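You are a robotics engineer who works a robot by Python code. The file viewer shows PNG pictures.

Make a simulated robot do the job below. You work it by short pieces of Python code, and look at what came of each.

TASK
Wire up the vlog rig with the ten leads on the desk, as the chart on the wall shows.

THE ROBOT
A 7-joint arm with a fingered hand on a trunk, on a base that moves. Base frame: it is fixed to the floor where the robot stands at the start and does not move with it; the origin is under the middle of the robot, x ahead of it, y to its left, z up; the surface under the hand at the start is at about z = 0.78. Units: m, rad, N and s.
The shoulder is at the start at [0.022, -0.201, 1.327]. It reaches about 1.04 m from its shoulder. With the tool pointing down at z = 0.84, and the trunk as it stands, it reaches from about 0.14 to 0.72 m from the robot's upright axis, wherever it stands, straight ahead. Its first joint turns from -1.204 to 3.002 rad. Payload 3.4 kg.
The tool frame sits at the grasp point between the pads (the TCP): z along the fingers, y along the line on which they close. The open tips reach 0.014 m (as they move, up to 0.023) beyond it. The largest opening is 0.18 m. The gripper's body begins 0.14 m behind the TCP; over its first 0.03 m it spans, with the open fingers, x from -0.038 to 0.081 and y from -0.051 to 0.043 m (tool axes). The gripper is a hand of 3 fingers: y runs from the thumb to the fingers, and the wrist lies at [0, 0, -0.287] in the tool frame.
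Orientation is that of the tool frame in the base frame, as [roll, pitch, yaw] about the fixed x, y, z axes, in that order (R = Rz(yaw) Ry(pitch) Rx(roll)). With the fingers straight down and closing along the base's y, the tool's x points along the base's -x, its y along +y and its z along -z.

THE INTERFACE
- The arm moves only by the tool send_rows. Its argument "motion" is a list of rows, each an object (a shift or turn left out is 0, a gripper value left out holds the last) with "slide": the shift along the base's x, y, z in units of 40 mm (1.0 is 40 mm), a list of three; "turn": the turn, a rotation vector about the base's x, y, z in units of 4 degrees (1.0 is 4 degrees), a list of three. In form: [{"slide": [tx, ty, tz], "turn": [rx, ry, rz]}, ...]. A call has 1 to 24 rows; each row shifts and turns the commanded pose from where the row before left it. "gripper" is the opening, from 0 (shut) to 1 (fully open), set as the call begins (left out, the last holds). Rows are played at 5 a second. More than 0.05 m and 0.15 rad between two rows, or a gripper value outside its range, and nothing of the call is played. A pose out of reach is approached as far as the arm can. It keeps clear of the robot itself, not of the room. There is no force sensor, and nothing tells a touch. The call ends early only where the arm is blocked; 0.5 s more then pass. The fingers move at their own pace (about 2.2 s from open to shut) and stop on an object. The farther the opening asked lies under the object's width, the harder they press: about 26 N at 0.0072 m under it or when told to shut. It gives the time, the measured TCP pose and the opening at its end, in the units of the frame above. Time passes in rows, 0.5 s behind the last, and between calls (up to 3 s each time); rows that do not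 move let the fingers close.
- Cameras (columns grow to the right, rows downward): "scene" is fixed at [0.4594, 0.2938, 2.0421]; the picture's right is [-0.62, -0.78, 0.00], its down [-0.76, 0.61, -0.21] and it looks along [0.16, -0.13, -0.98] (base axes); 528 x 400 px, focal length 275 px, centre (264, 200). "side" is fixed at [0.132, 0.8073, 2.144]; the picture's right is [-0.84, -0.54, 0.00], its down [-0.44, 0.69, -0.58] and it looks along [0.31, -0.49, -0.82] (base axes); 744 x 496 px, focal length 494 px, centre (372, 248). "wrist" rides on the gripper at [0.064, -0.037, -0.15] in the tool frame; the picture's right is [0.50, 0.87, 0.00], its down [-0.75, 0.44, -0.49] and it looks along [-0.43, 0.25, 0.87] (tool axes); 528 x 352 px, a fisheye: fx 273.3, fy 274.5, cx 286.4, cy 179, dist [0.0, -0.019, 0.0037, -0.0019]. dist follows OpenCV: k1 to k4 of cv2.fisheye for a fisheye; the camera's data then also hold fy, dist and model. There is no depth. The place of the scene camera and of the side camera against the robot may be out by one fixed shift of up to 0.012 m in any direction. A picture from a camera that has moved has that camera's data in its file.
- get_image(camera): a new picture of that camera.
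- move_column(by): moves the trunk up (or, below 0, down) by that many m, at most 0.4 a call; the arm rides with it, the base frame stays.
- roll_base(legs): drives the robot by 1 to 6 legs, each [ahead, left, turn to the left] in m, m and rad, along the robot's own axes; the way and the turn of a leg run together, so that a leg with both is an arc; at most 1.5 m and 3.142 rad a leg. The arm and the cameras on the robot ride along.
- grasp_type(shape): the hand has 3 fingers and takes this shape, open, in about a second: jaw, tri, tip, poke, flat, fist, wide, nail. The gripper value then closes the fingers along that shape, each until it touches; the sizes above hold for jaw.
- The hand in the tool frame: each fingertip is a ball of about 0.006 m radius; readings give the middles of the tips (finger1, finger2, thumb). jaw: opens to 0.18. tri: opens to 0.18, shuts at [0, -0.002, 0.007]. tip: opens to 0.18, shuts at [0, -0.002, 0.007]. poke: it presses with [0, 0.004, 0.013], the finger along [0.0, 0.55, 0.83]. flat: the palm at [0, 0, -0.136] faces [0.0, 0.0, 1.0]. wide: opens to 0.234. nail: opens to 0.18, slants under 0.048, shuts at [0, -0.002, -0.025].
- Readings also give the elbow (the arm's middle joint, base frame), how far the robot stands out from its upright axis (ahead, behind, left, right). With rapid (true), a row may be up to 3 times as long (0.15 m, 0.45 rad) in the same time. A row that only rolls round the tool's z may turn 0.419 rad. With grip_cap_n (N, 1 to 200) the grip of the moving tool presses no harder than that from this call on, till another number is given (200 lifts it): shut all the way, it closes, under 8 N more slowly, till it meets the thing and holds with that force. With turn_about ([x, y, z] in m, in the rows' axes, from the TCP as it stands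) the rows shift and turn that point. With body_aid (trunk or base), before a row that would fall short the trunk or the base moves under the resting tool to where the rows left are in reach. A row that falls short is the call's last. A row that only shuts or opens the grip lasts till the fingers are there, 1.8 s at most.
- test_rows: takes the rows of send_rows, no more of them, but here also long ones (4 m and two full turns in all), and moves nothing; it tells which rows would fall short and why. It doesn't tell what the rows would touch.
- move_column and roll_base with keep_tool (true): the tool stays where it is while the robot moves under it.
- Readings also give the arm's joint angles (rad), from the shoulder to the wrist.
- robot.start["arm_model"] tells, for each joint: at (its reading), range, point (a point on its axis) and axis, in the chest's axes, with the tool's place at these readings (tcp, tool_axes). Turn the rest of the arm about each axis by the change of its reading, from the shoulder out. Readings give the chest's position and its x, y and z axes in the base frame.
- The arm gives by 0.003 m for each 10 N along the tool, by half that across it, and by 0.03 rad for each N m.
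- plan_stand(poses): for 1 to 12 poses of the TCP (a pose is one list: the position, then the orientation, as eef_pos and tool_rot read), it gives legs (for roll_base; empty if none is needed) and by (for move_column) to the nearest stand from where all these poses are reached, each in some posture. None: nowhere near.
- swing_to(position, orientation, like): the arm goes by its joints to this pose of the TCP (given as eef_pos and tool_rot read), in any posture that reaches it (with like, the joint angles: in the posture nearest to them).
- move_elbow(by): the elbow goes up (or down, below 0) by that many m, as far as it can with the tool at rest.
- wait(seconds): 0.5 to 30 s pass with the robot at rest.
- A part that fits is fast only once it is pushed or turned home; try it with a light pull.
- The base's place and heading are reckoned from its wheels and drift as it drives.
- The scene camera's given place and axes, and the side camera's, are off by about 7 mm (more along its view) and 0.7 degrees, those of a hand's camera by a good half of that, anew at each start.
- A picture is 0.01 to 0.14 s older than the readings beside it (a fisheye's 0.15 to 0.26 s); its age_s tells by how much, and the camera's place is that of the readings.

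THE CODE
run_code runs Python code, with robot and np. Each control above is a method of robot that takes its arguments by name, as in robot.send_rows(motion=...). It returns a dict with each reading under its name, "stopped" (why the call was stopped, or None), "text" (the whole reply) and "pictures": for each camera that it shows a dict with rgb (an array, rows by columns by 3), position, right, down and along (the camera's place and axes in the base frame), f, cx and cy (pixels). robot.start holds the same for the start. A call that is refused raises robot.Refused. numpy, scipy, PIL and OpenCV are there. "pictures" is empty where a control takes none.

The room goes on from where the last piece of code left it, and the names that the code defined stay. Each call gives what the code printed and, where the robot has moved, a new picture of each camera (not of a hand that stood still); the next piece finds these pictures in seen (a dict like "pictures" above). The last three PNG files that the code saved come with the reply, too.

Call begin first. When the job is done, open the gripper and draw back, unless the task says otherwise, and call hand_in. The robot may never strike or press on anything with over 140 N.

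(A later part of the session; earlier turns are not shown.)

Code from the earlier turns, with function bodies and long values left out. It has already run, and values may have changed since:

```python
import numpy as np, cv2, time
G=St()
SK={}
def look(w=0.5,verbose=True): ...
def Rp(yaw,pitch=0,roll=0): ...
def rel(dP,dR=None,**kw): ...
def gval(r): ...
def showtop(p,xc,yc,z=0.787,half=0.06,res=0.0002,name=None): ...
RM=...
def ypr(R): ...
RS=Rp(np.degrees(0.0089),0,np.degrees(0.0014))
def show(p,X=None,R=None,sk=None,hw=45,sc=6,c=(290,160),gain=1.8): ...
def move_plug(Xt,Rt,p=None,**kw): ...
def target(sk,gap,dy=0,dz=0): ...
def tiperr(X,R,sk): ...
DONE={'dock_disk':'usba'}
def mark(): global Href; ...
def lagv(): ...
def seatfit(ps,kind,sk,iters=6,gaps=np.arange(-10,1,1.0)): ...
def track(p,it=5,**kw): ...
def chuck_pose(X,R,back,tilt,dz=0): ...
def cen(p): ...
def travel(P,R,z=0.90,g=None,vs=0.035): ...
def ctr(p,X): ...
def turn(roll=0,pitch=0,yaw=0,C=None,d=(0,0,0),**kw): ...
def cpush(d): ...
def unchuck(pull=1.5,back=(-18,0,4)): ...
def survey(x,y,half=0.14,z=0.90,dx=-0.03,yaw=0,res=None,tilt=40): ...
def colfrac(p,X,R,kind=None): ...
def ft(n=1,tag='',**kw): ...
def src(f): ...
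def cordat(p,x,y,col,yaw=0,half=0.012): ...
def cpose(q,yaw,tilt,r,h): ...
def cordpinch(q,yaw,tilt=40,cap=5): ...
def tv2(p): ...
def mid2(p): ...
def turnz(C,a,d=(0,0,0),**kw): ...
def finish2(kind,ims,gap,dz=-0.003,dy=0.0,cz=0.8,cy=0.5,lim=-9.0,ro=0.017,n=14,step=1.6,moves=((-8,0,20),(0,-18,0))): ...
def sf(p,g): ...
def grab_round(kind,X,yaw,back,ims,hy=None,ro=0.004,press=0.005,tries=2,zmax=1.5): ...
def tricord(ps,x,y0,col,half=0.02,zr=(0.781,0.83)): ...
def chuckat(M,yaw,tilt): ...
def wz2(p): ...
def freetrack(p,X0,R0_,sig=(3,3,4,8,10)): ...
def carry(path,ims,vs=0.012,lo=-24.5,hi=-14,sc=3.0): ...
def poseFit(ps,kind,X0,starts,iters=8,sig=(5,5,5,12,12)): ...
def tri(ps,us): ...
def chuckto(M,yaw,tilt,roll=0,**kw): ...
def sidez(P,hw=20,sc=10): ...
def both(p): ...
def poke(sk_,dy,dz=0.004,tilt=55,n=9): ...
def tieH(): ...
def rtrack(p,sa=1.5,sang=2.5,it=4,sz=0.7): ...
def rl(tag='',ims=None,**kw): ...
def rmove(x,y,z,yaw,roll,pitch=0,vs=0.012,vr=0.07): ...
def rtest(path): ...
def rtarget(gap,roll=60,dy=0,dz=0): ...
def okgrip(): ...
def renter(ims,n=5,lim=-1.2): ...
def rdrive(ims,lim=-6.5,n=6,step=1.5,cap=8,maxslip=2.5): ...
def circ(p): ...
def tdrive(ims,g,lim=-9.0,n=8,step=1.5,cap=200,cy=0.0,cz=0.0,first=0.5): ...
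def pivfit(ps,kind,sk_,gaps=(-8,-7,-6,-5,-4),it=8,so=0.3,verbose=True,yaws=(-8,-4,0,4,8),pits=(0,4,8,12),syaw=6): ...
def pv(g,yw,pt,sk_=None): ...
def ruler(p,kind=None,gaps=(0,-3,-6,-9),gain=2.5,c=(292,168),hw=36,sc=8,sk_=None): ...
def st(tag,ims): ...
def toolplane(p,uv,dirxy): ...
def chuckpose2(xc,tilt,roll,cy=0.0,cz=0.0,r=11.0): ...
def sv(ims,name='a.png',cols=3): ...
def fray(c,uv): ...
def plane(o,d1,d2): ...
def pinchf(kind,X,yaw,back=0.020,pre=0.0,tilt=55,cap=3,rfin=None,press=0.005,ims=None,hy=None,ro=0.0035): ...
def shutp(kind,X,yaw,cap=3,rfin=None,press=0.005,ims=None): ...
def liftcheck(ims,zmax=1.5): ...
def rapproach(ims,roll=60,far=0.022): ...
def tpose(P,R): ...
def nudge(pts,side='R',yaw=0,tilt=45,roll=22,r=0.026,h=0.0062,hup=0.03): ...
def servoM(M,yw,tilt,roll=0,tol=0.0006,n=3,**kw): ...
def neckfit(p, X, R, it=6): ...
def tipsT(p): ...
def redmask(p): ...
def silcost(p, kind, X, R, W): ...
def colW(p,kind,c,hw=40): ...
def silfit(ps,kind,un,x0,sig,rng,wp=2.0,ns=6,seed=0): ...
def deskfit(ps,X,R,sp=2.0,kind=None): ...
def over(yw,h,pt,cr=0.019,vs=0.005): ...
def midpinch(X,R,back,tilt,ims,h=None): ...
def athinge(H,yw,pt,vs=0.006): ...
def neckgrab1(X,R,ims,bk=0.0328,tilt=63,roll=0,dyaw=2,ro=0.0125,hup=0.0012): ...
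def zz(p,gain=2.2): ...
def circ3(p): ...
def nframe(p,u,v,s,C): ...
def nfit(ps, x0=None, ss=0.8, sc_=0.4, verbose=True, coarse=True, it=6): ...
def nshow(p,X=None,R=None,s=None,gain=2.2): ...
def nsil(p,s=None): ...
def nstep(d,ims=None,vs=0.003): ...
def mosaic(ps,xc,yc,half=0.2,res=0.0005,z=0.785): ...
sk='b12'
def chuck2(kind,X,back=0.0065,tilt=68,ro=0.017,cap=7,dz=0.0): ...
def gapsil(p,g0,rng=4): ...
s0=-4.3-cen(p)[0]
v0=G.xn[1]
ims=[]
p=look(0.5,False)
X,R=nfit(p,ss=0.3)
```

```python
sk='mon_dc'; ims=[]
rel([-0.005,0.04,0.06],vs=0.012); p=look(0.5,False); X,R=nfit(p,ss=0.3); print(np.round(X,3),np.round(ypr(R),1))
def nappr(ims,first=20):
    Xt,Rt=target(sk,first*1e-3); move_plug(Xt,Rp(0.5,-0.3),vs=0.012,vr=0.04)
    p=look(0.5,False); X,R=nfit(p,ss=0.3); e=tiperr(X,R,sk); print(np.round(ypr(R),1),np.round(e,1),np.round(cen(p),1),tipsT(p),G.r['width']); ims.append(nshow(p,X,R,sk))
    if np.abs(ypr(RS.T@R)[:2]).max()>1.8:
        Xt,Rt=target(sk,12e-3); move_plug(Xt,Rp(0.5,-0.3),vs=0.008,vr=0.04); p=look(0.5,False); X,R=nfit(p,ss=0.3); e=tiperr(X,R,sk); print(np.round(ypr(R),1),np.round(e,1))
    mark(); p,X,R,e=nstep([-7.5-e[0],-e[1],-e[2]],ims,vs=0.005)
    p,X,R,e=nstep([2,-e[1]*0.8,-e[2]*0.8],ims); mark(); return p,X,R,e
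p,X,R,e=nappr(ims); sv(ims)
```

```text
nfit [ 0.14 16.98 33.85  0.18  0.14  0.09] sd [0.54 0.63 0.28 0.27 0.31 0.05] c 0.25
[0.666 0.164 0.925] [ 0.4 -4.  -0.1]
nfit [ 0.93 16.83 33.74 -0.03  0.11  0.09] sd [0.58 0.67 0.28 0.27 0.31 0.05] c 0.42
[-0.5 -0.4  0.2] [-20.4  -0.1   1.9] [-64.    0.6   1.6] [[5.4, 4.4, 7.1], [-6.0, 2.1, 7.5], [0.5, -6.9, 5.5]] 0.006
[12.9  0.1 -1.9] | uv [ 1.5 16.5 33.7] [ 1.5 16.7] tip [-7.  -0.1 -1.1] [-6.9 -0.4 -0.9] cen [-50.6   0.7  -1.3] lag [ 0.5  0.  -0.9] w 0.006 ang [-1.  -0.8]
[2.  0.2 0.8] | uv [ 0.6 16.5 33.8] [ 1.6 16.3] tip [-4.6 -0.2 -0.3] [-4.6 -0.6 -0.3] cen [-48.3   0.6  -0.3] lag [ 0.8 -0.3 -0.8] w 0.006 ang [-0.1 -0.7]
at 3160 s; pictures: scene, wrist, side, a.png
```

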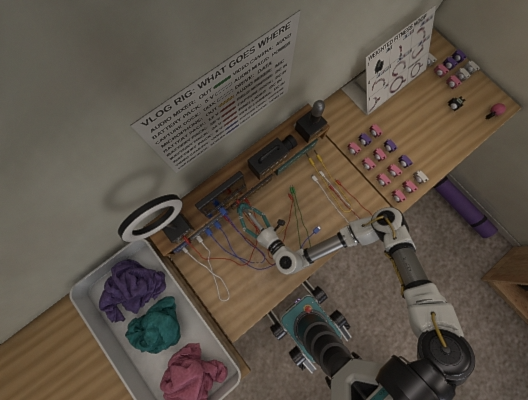

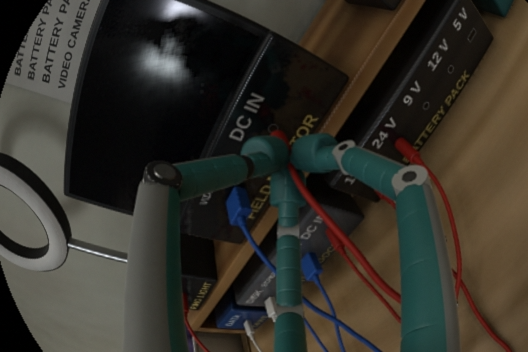

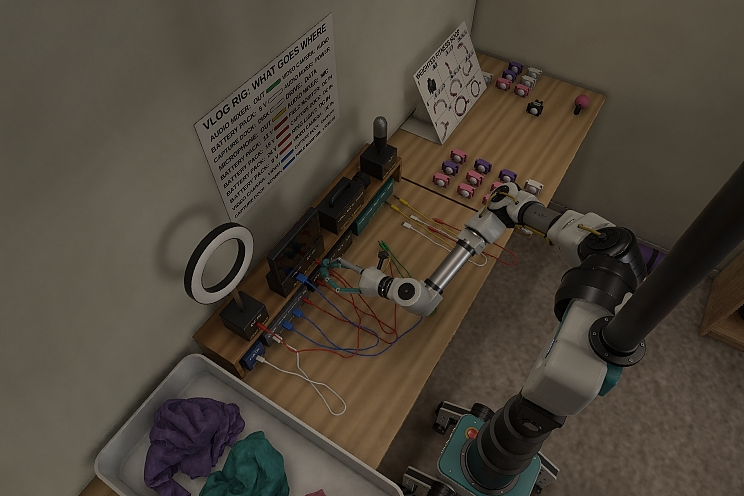

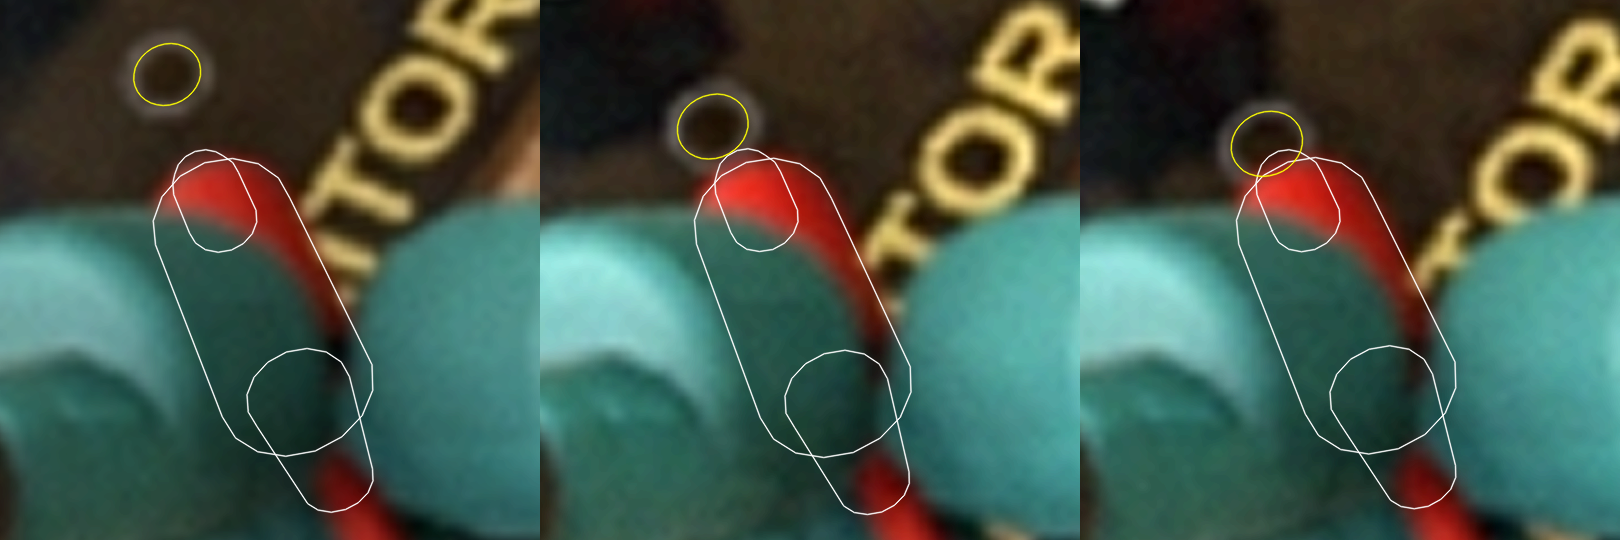

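```python
def nprobe(e,ims,n=7,ty=-0.2,tz=0.6,lim=3.5,stop=3.0):
    u0=G.xn[:2].copy()
    for i in range(n):
        m=1.0 if i==0 else 0.45
        p,X,R,e=nstep([1.3,np.clip((ty-e[1])*0.7,-m,m),np.clip((tz-e[2])*0.7,-m,m)],ims)
        if np.linalg.norm(G.xn[:2]-u0)>lim or lagv()[0]<-1.5 or e[0]>stop: break
    return p,X,R,e
ims=[]; p,X,R,e=nprobe(e,ims); sv(ims[-6:])
```

```text
[1.3 0.1 0.6] | uv [ 1.9 17.  33.7] [ 1.6 16.4] tip [-4.  -0.1  0.8] [-3.8 -0.2  0.5] cen [-47.5   1.    0.4] lag [-0.5  0.3  0.1] w 0.006 ang [-1.4 -0.2]
[ 1.3 -0.  -0.1] | uv [ 2.3 17.2 33.7] [ 2.4 17.2] tip [-2.2 -0.5  0.7] [-2.2 -0.9  0.8] cen [-45.8   0.8   0.1] lag [-0.2  0.1 -0.2] w 0.006 ang [-1.7 -0.1]
[ 1.3  0.3 -0.1] | uv [ 2.3 17.9 33.6] [ 2.3 17.3] tip [-1.6 -0.2  0.7] [-1.3 -0.4  0.6] cen [-44.9   1.2  -0.2] lag [-0.6  0.2 -0.3] w 0.006 ang [-1.7  0.6]
[ 1.3  0.1 -0. ] | uv [ 2.2 17.1 33.8] [ 2.4 17.3] tip [-0.5  0.4  0.1] [-0.4 -0.1  0.3] cen [-44.1   1.6  -0.5] lag [-1.   0.5 -0.6] w 0.006 ang [-1.6 -0.1]
[ 1.3 -0.3  0.3] | uv [ 2.  17.3 33.7] [ 2.5 17. ] tip [1.  1.  0.2] [1.1 0.4 0.3] cen [-42.6   2.2  -0.3] lag [-0.8  1.4 -0.7] w 0.006 ang [-1.4 -0. ]
[ 1.3 -0.4  0.3] | uv [ 2.6 16.6 33.6] [ 2.7 15.1] tip [ 1.7 -0.2  0.2] [ 2.  -0.6 -0.5] cen [-41.6   1.4   0.4] lag [-1.2  1.  -0.3] w 0.0067 ang [-2.1 -0.7]
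[1.3 0.2 0.4] | uv [ 1.7 14.8 33.7] [ 1.8 13.4] tip [ 3.5 -0.1 -0.2] [ 3.6 -0.2 -1.1] cen [-40.    1.1   1. ] lag [-0.8  0.6 -0.2] w 0.0068 ang [-1.2 -2.5]
at 3168 s; pictures: scene, wrist, side, a.png
```

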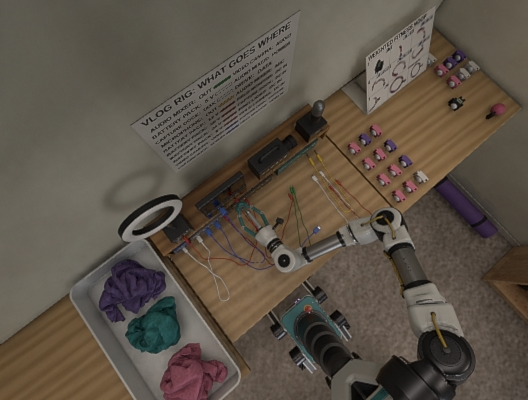

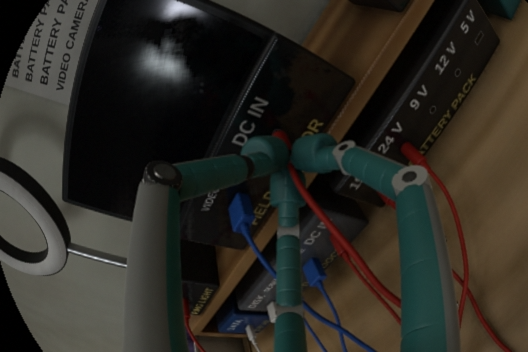

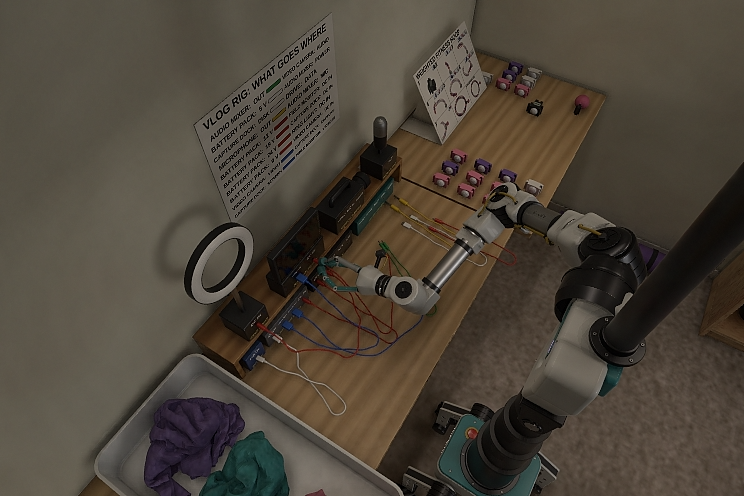

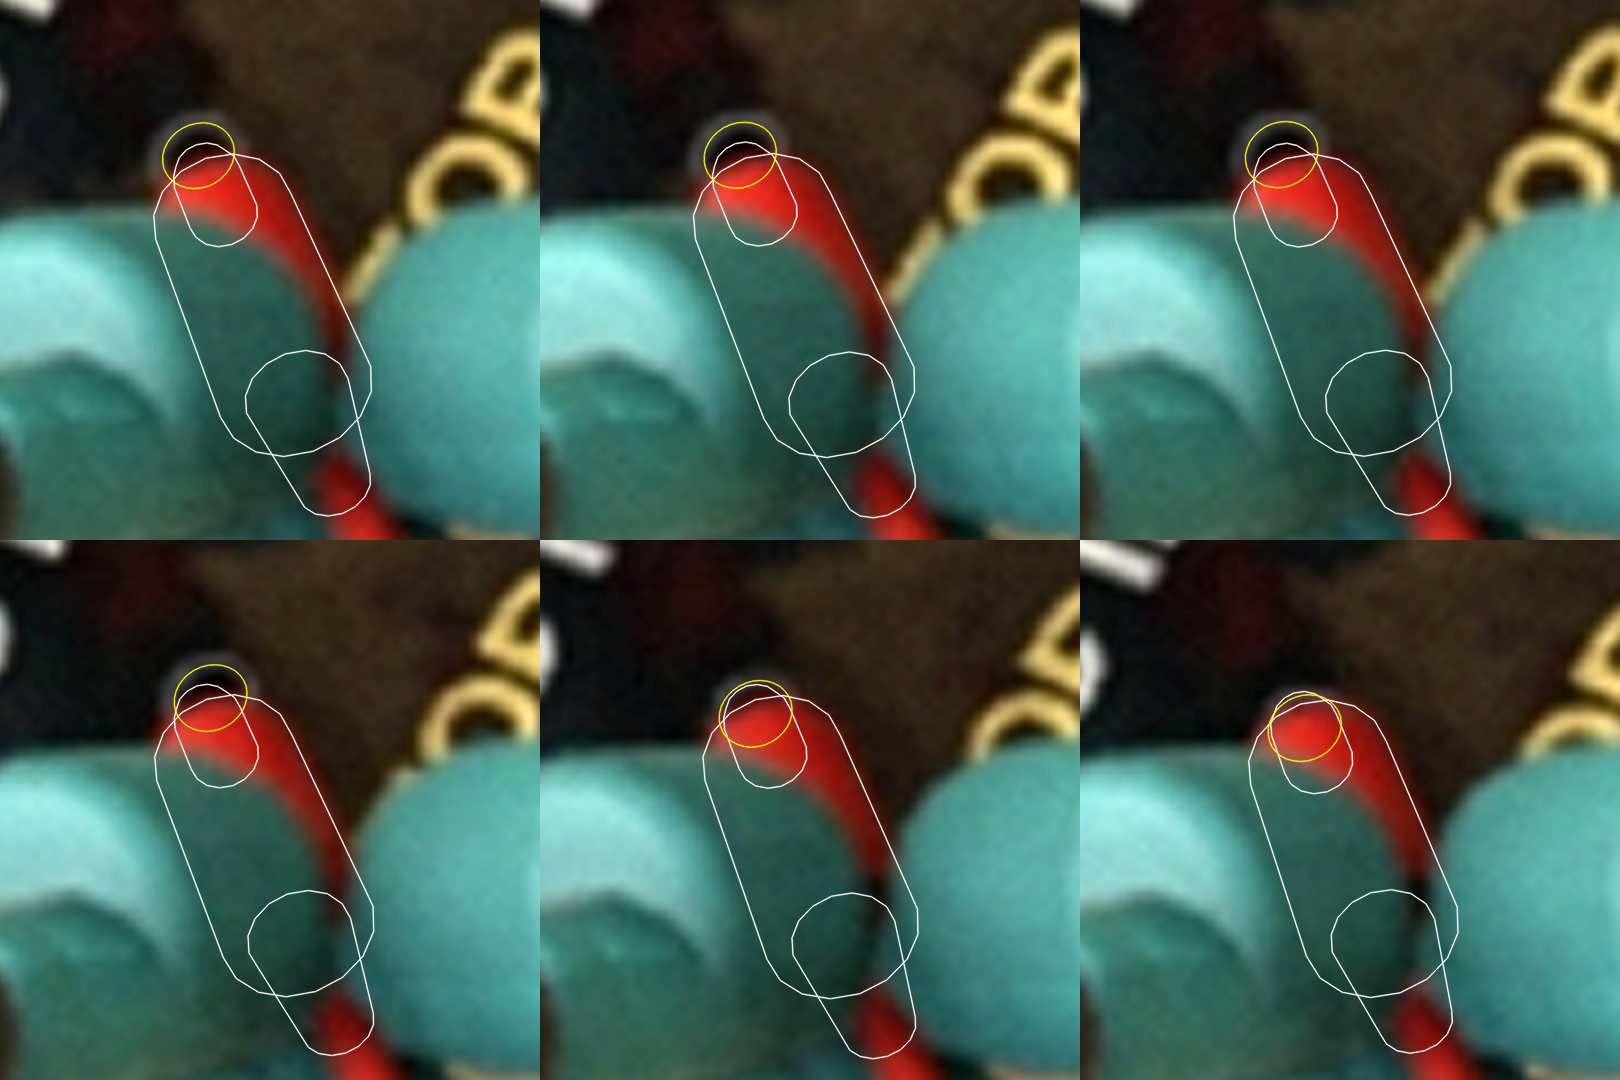

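```python
def npush(ims,lim=-7.5,n=12,cy=0.6,cz=-0.3,step=1.6,m=1.0):
    for i in range(n):
        c=cen(G.p); p=cpush([step if i else 0.8,np.clip(cy-c[1],-m,m)*0.6,np.clip(cz-c[2],-m,m)*0.6])
        if ims is not None: ims.append(nshow(p,None,None,sk,gain=3))
        if lagv()[0]<lim: break
    print(tipsT(p)); return p
ims=[]; p=npush(ims,lim=-8.0); sv(ims[::-2][:6][::-1])
```

```text
[ 0.8 -0.3 -0.6] cen [-39.6   1.    0.1] lag [-1.3  0.8 -0.4] w 0.0068
[ 1.6 -0.3 -0.2] cen [-38.7   0.7   0.8] lag [-2.   0.8  0.6] w 0.0068
[ 1.6 -0.1 -0.6] cen [-37.6   1.7   0. ] lag [-2.4  1.8  0.3] w 0.0066
[ 1.6 -0.6 -0.2] cen [-37.4   1.   -0.6] lag [-3.5  1.6 -0.1] w 0.0071
[ 1.6 -0.2  0.2] cen [-36.6   1.3   0.3] lag [-4.1  2.3  0.7] w 0.0072
[ 1.6 -0.4 -0.4] cen [-36.2   1.   -0.1] lag [-5.2  2.4  0.6] w 0.0073
[ 1.6 -0.2 -0.1] cen [-35.9   0.7  -0.5] lag [-6.6  2.3  0.3] w 0.0074
[ 1.6 -0.1  0.1] cen [-32.8  -0.2  -0.4] lag [-5.   1.5  0.3] w 0.0074
[1.6 0.5 0.1] cen [-31.8   0.5  -0.4] lag [-5.7  1.5  0.4] w 0.0074
[1.6 0.  0.1] cen [-31.6   0.9  -0.9] lag [-6.8  1.7  0.2] w 0.008
[ 1.6 -0.2  0.4] cen [-31.6   1.2  -1.1] lag [-8.1  1.9  0.2] w 0.0082
[[5.2, 5.2, 6.5], [-6.9, 4.4, 6.8], [-0.3, -5.9, 4.5]]
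at 3179 s; pictures: scene, wrist, side, a.png
```

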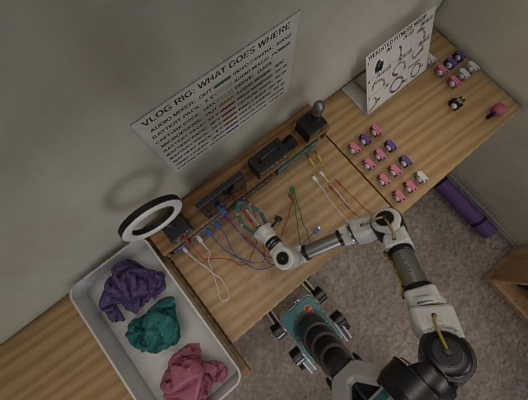

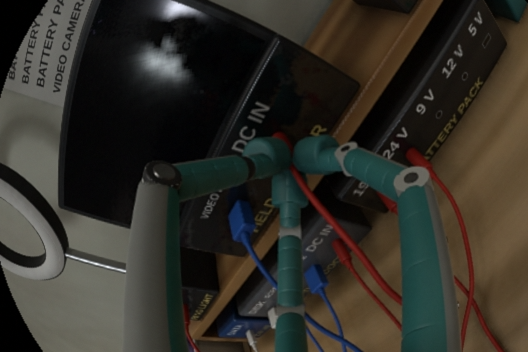

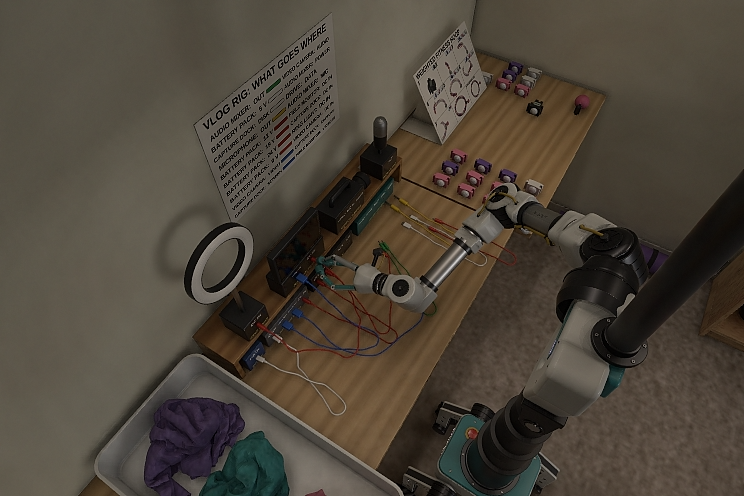

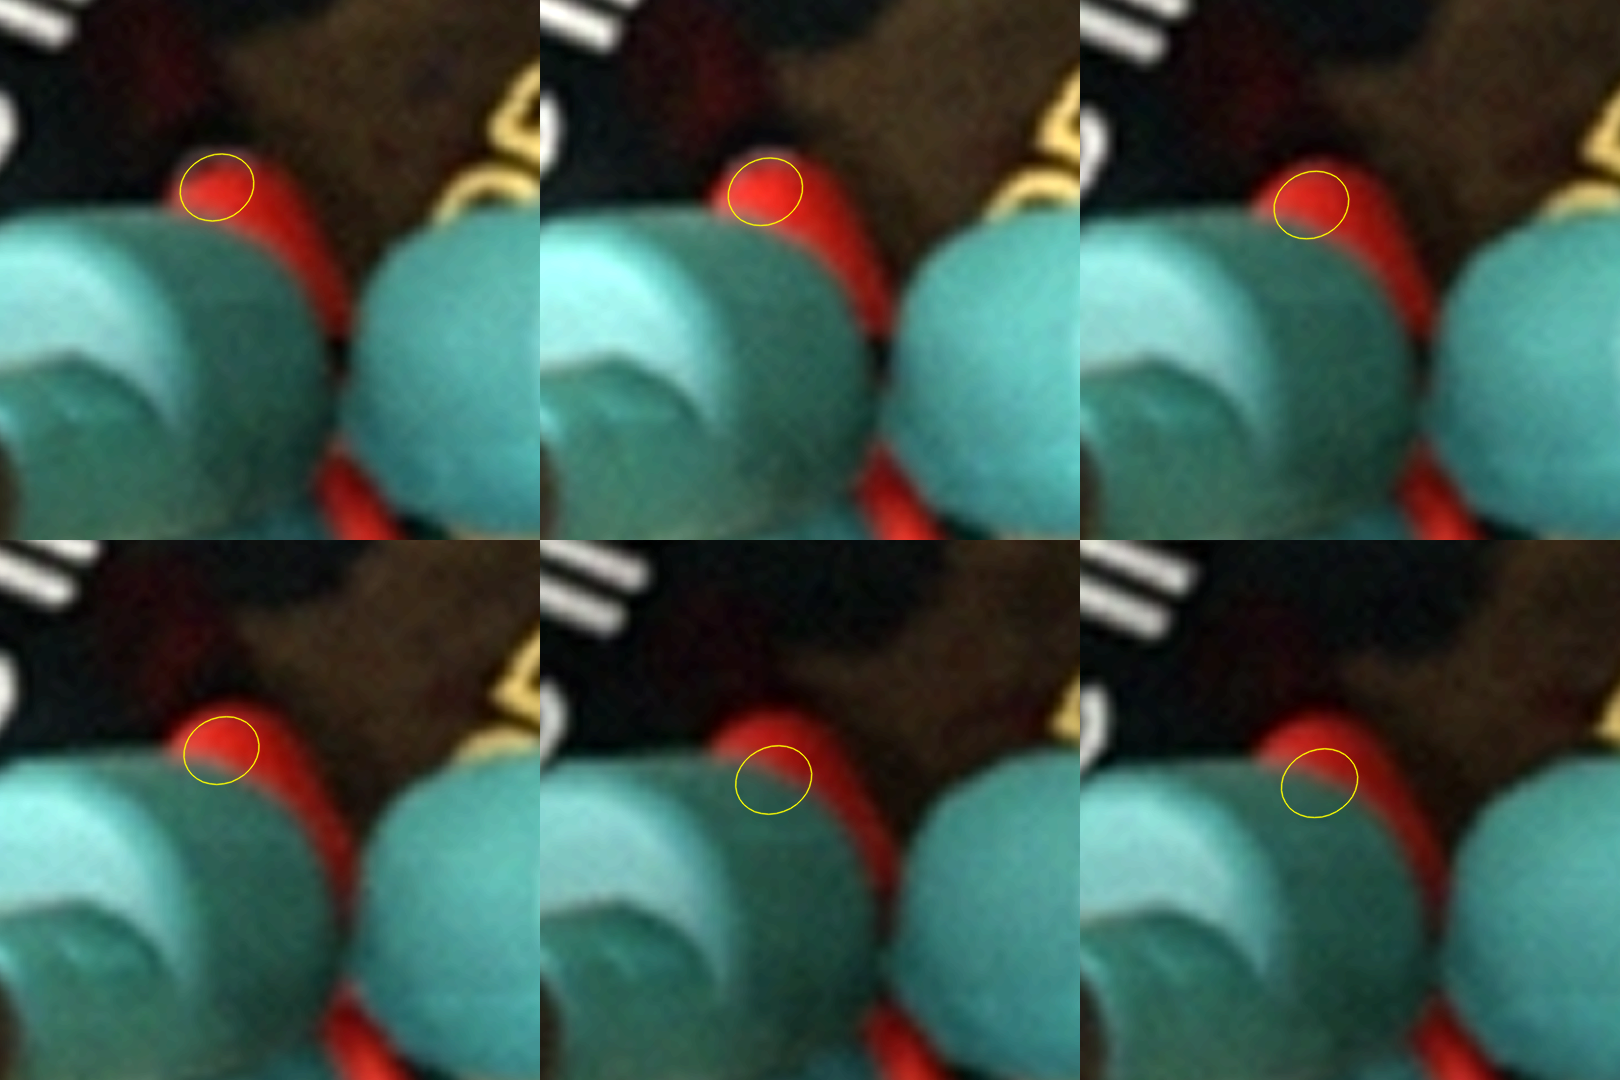

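```python
unchuck(pull=0,back=(-8,0,10)); ps=[look(0.5,False)]
for d in ((-2,-28,10),(8,0,18),(0,40,0),(0,40,-5)):
    rel(RS@np.array(d)*1e-3,vs=0.015); ps.append(look(0.5,False))
x,(m_,X,R)=seatfit(ps[:4],'dc',sk,10,gaps=[-0.8]); DONE[sk]='dc'
ims=[show(q,X,R,sk,c=ctr(q,X-RS[:,0]*0.012),hw=30,sc=8,gain=2.5) for q in ps[1:3]]
x,(m_,X,R)=seatfit(ps[2:],'hdmi','mon_vid',10,gaps=[-0.8])
ims+=[show(q,X,R,'mon_vid',c=ctr(q,X-RS[:,0]*0.012),hw=30,sc=8,gain=2.5) for q in ps[3:]]; sv(ims,cols=4)
```

```text
[-8.1  1.7  0.1] cen [-31.4   0.5  -1.2] lag [-0.8  0.4 -0.6] w 0.0078
mon_dc body front (gap,y,z) [-0.78  0.27  0.19] ypr [ 1.5 -1.3 -0. ] dl 0.25 cost 0.19
mon_vid body front (gap,y,z) [-1.15  0.12  0.18] ypr [-0.1  2.8  0.3] dl 0.1 cost 0.16
at 3190 s; pictures: scene, wrist, side, a.png
```

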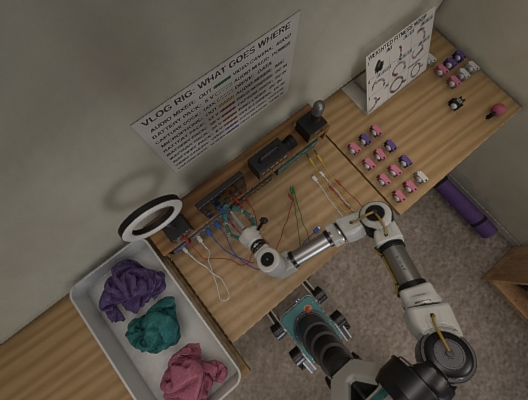

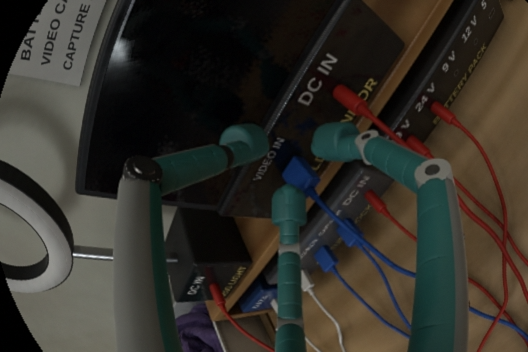

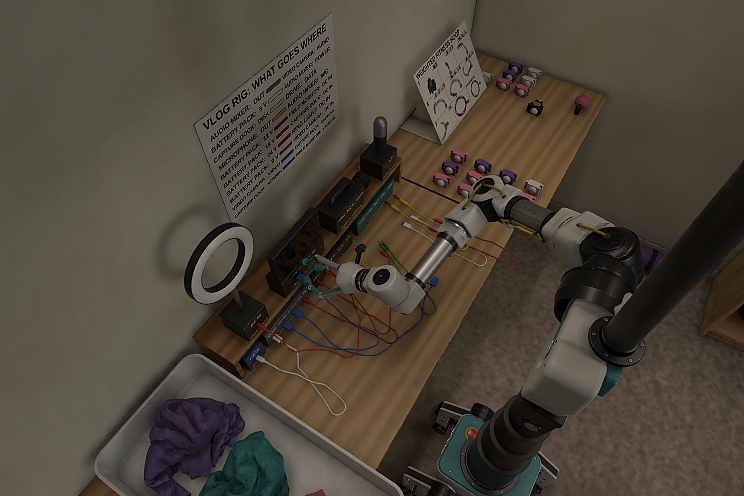

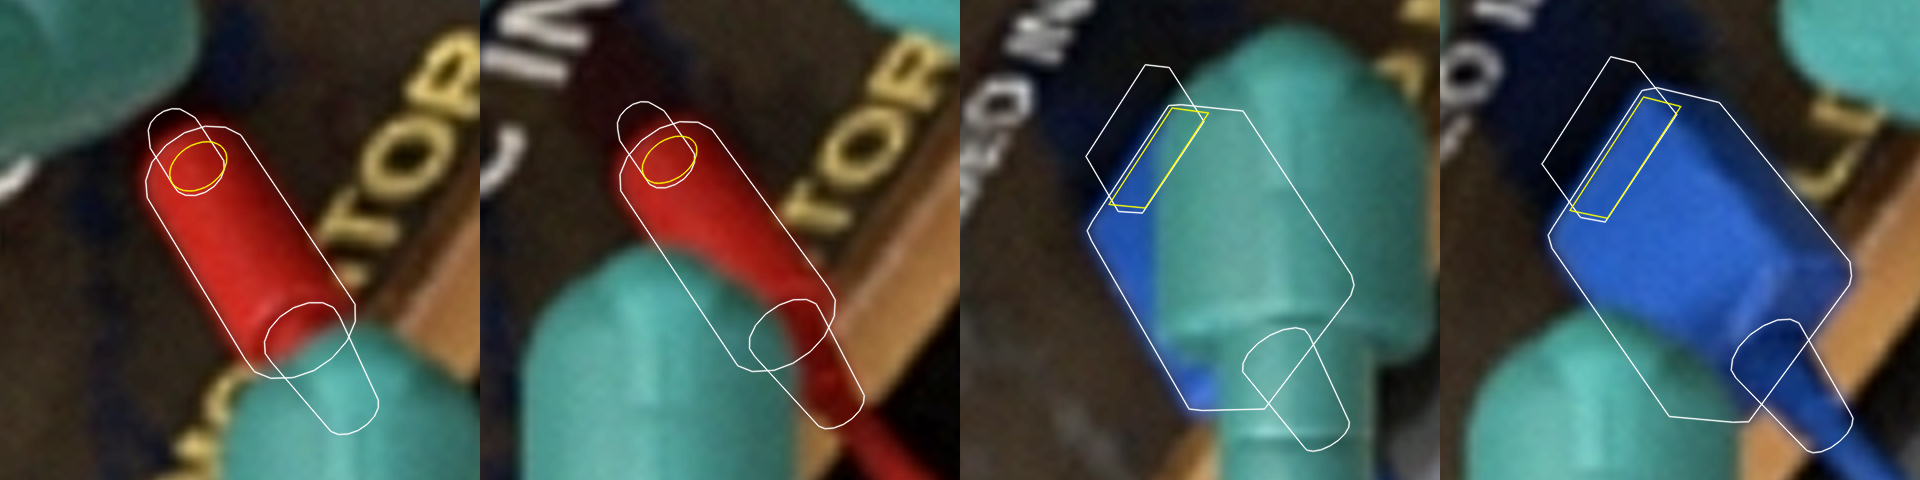

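```python
sk='mon_vid'; ims=[]; G.kind='hdmi'
X0=SK[sk]-RS[:,0]*0.001
P,Rt=chuck_pose(X0,RS,RM['hdmi']['Lb']*1e-3+0.0075,70,-0.0015); p=G.p
rel(P+[-0.006,0,0.02]-p['Pt'],Rt@p['Rt'].T,vs=0.012,vr=0.06,gripper=gval(0.022),grip_cap_n=200); look(0.5,False)
p=chuck2('hdmi',X0,back=0.0075,tilt=70,ro=0.02,dz=-0.0015)
p=npush(ims,lim=-9.0,cy=0.6,cz=0.3); sv(ims[::-3][:3][::-1])
```

```text
chuck cen [-36.5   1.   -1.6] w 0.0022 [[7.3, 4.0, 7.0], [-7.1, 4.1, 8.2], [-0.4, -6.9, 6.7]]
[ 0.8 -0.3  0.6] cen [-36.5   0.6  -1.3] lag [-0.5  0.3 -0.4] w 0.0025
[ 1.6 -0.   0.6] cen [-36.2   0.6  -0.9] lag [-1.9  0.5 -0.2] w 0.0023
[1.6 0.  0.6] cen [-36.    0.9  -0.9] lag [-3.4  0.8 -0.8] w 0.0023
[ 1.6 -0.2  0.6] cen [-35.4   1.2   0. ] lag [-4.4  1.2 -0.4] w 0.0022
[ 1.6 -0.3  0.2] cen [-35.4   0.5  -0.3] lag [-5.5  0.9 -1. ] w 0.0026
[1.6 0.1 0.4] cen [-35.1   0.7  -0. ] lag [-6.6  0.7 -0.7] w 0.003
[ 1.6 -0.1  0.2] cen [-35.    0.7   0. ] lag [-8.1  0.7 -0.8] w 0.003
[ 1.6 -0.   0.2] cen [-34.6   0.7   0.5] lag [-9.4  0.8 -0.5] w 0.0032
[[7.3, 4.0, 7.0], [-6.1, 4.9, 7.2], [-0.4, -5.1, 6.2]]
at 3207 s; pictures: scene, wrist, side, a.png
```

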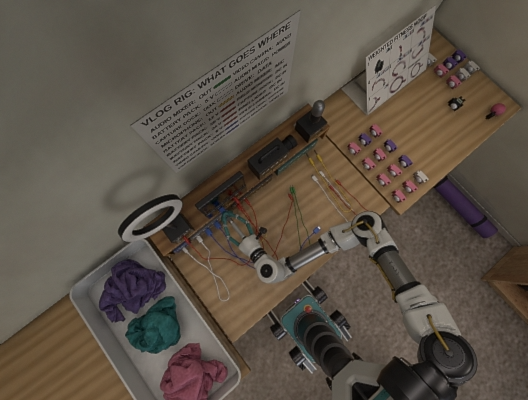

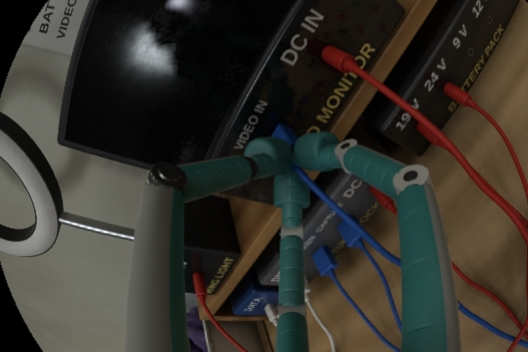

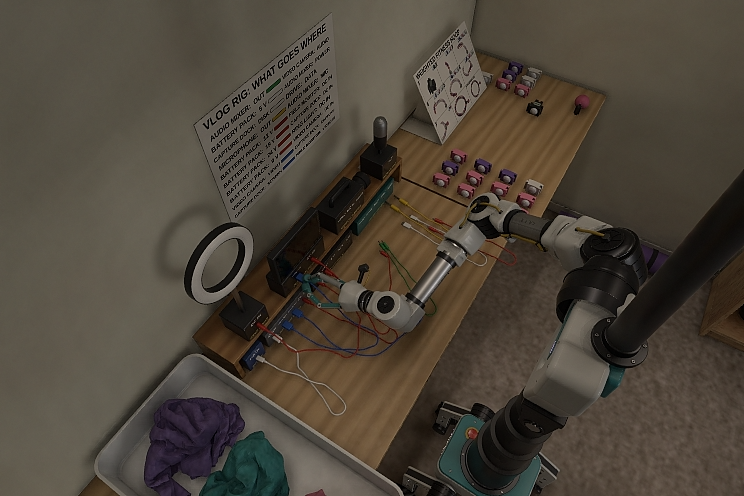

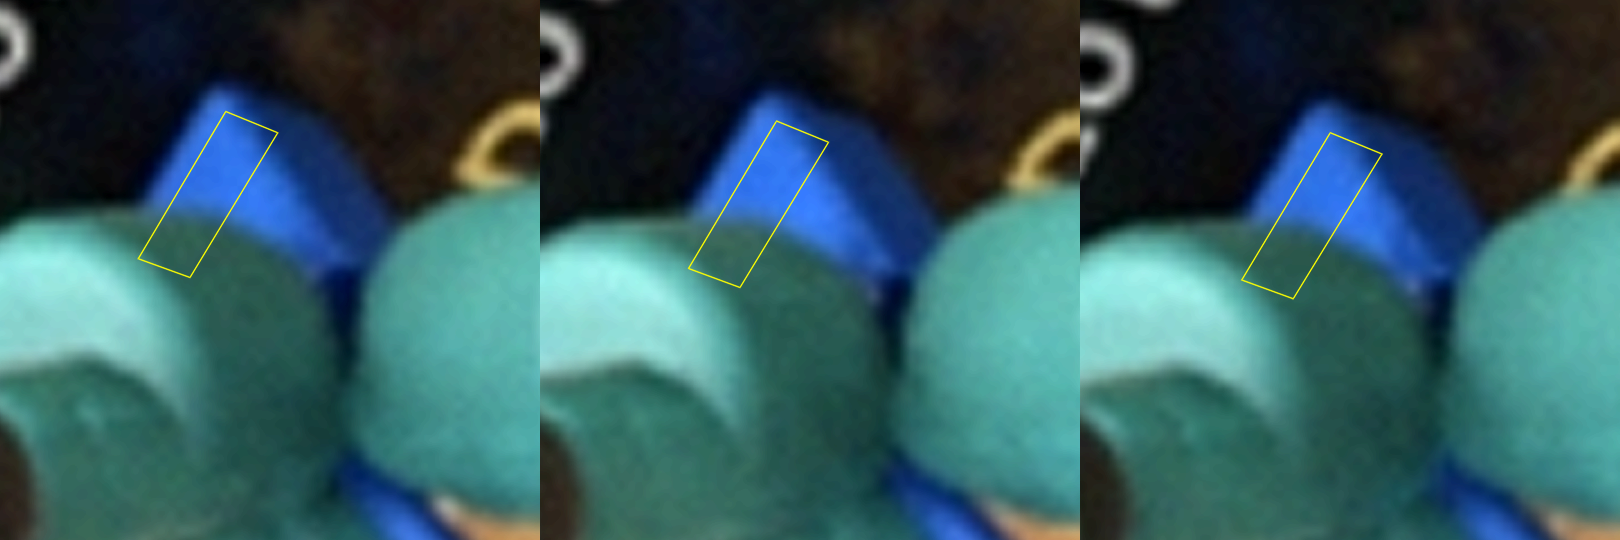

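```python
unchuck(pull=0,back=(-8,0,12)); ps=[look(0.5,False)]
for d in ((0,-14,10),(0,22,10)):
    rel(RS@np.array(d)*1e-3,vs=0.015); ps.append(look(0.5,False))
x,(m_,X,R)=seatfit(ps,'hdmi','mon_vid',10,gaps=[-0.8])
rel([-0.05,0,0.02],vs=0.02); look(0.5,False)
o=survey(0.60,0.06,half=0.13,z=0.95,dx=-0.0,tilt=45); sv(o)
```

```text
[-9.4  0.7 -0.5] cen [-35.4   0.5   0.7] lag [-1.2  0.  -0.5] w 0.0026
mon_vid body front (gap,y,z) [-0.91  0.05  0.69] ypr [ 0.8 -0.4  0.6] dl 0.15 cost 0.14
nlm 27 elbow [0.2168, -0.2224, 1.2244]
at 3220 s; pictures: scene, wrist, side, a.png
```

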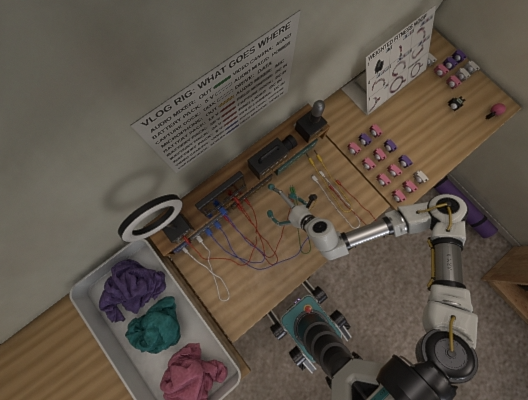

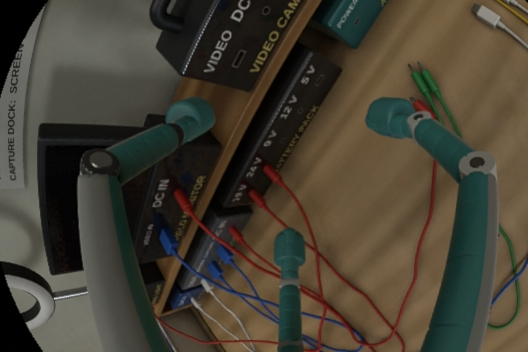

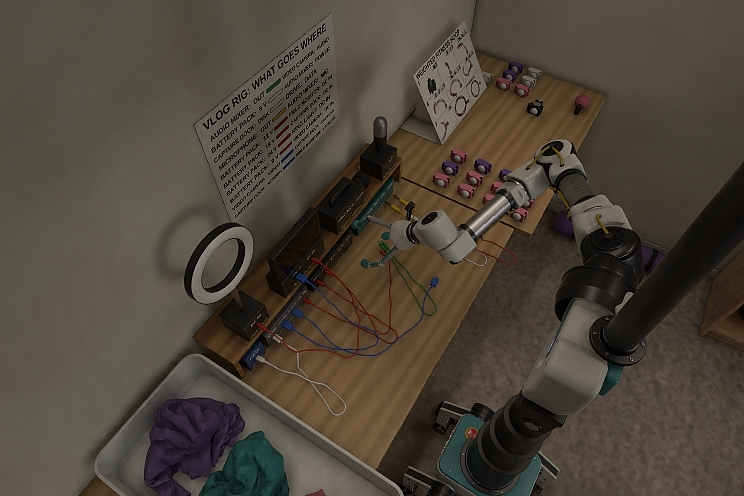

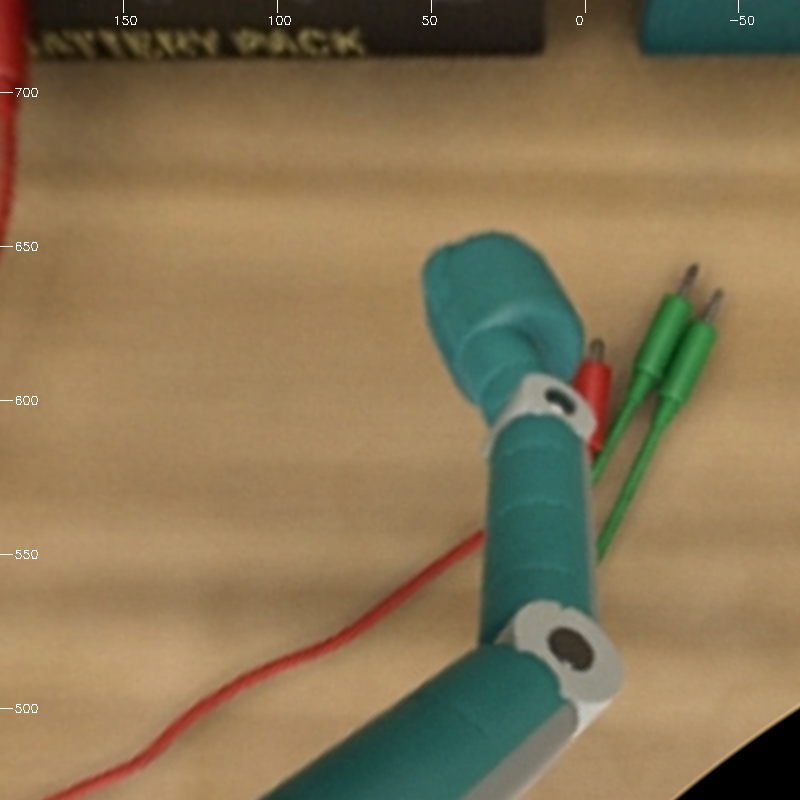

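```python
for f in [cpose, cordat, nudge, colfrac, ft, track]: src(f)
P,R=cpose([0.55,0.04],-35,35,0.05,0.02); travel(P,R,z=0.88,g=gval(0.035)); p=look(0.5,False); print(p['nlm'],G.r['elbow'])
sv(showtop(p,0.575,0.025,half=0.07,res=0.0002))
```

```text
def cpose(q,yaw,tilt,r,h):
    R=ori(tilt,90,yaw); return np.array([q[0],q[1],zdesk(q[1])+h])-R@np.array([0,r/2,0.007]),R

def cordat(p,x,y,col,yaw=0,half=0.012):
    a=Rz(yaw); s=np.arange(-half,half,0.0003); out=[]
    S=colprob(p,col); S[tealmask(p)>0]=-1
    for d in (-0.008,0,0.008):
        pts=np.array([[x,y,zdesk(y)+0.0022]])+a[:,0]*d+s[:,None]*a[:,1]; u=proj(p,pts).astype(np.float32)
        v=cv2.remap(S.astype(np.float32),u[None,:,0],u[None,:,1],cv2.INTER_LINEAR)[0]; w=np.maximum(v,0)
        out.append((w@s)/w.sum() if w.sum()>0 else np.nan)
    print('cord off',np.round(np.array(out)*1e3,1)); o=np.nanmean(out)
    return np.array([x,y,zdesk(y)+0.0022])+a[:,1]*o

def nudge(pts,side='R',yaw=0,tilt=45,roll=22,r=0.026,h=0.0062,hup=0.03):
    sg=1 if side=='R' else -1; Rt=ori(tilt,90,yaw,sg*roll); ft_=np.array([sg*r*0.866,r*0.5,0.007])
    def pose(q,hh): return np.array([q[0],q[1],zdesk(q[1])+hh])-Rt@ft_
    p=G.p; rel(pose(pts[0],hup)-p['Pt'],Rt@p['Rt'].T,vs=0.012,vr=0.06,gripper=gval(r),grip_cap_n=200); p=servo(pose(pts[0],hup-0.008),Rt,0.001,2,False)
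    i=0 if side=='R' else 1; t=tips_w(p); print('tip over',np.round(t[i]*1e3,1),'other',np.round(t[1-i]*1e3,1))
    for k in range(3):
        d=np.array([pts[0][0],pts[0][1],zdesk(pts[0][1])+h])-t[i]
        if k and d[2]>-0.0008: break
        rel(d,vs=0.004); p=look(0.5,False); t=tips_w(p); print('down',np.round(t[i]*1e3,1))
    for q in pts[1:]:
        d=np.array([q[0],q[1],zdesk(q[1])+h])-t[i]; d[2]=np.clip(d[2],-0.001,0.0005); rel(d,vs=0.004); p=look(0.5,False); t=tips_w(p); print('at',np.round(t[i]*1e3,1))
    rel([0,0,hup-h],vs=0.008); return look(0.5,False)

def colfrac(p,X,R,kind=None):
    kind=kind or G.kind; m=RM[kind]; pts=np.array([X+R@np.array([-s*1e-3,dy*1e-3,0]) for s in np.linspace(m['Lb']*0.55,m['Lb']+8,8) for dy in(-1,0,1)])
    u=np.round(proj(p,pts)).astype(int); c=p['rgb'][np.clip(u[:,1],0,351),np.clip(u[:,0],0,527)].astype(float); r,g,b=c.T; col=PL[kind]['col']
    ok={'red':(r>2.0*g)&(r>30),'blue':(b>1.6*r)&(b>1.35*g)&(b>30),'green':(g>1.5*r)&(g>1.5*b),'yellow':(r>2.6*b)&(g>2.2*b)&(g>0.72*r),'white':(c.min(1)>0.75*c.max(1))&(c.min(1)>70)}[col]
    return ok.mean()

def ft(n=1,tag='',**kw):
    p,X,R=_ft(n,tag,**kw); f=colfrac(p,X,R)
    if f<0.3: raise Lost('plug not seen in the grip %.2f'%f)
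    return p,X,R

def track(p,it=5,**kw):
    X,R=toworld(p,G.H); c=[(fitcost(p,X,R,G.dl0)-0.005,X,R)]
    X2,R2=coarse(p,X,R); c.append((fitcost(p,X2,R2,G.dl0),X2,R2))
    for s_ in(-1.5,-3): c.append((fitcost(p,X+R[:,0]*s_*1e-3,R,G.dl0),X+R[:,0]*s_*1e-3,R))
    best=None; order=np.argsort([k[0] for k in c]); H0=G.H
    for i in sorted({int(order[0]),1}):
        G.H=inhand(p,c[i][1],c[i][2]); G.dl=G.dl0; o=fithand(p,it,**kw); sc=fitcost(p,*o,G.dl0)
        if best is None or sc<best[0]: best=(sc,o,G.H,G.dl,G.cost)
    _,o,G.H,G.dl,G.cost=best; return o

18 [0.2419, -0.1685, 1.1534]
at 3223 s; pictures: scene, wrist, side, a.png
```

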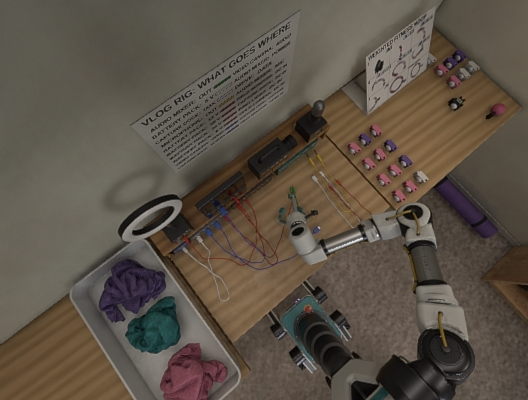

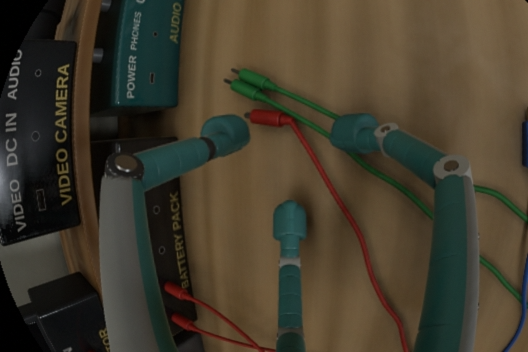

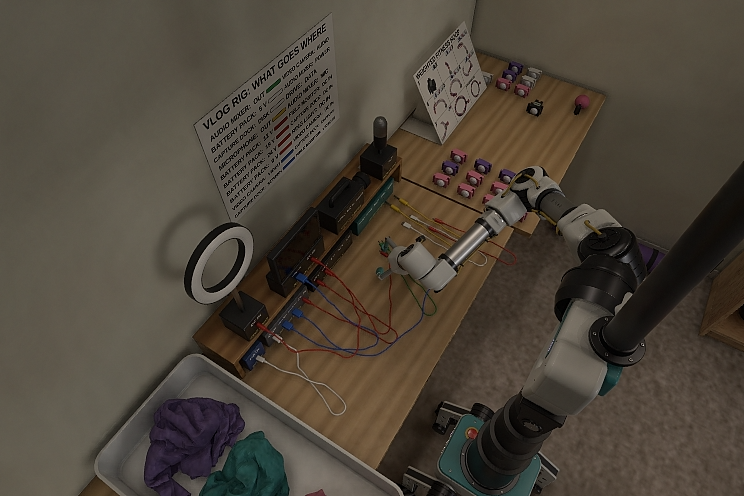

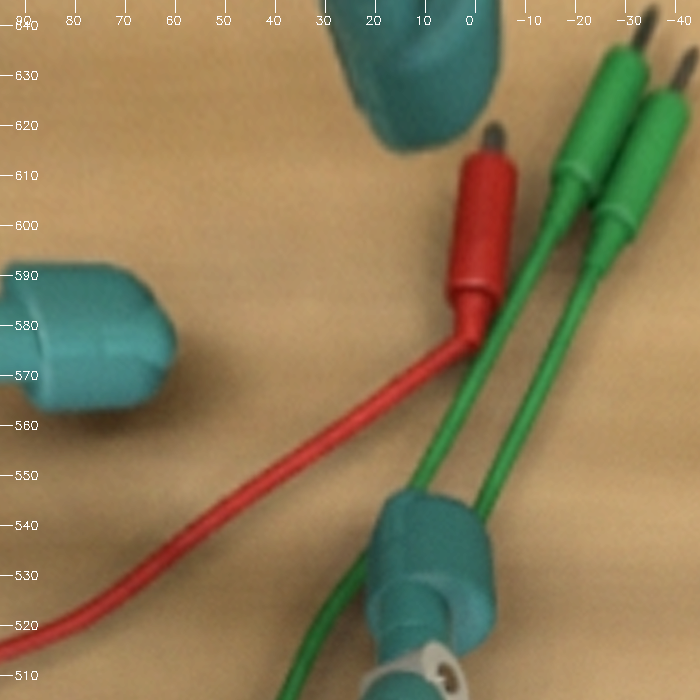

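```python
q=cordat(p,0.5535,0.034,'red',-55); print(q)
p=cordpinch(q,-48,tilt=35)
rel([0,0,0.006],vs=0.005); turn(yaw=18,d=(0.0,42,0),vs=0.008,vr=0.04); p=look(0.5,False)
ims=[showtop(p,0.58,0.05,half=0.07,res=0.00025)]
rel([0,0,-0.005],vs=0.005); rel([0,0,0],gripper=gval(0.012),hold=3); rel([-0.004,0,0.035],vs=0.01,gripper=gval(0.03),grip_cap_n=200); p=look(0.5,False)
ims.append(showtop(p,0.58,0.05,half=0.07,res=0.00025)); sv(ims)
```

```text
cord off [2.1 2.  1.8]
[0.5551 0.0351 0.7834]
cordpinch w 0.0001 [[-2.2, -4.3, 6.2], [6.6, 2.6, 6.0], [6.5, -5.8, 10.0]]
at 3238 s; pictures: scene, wrist, side, a.png
```

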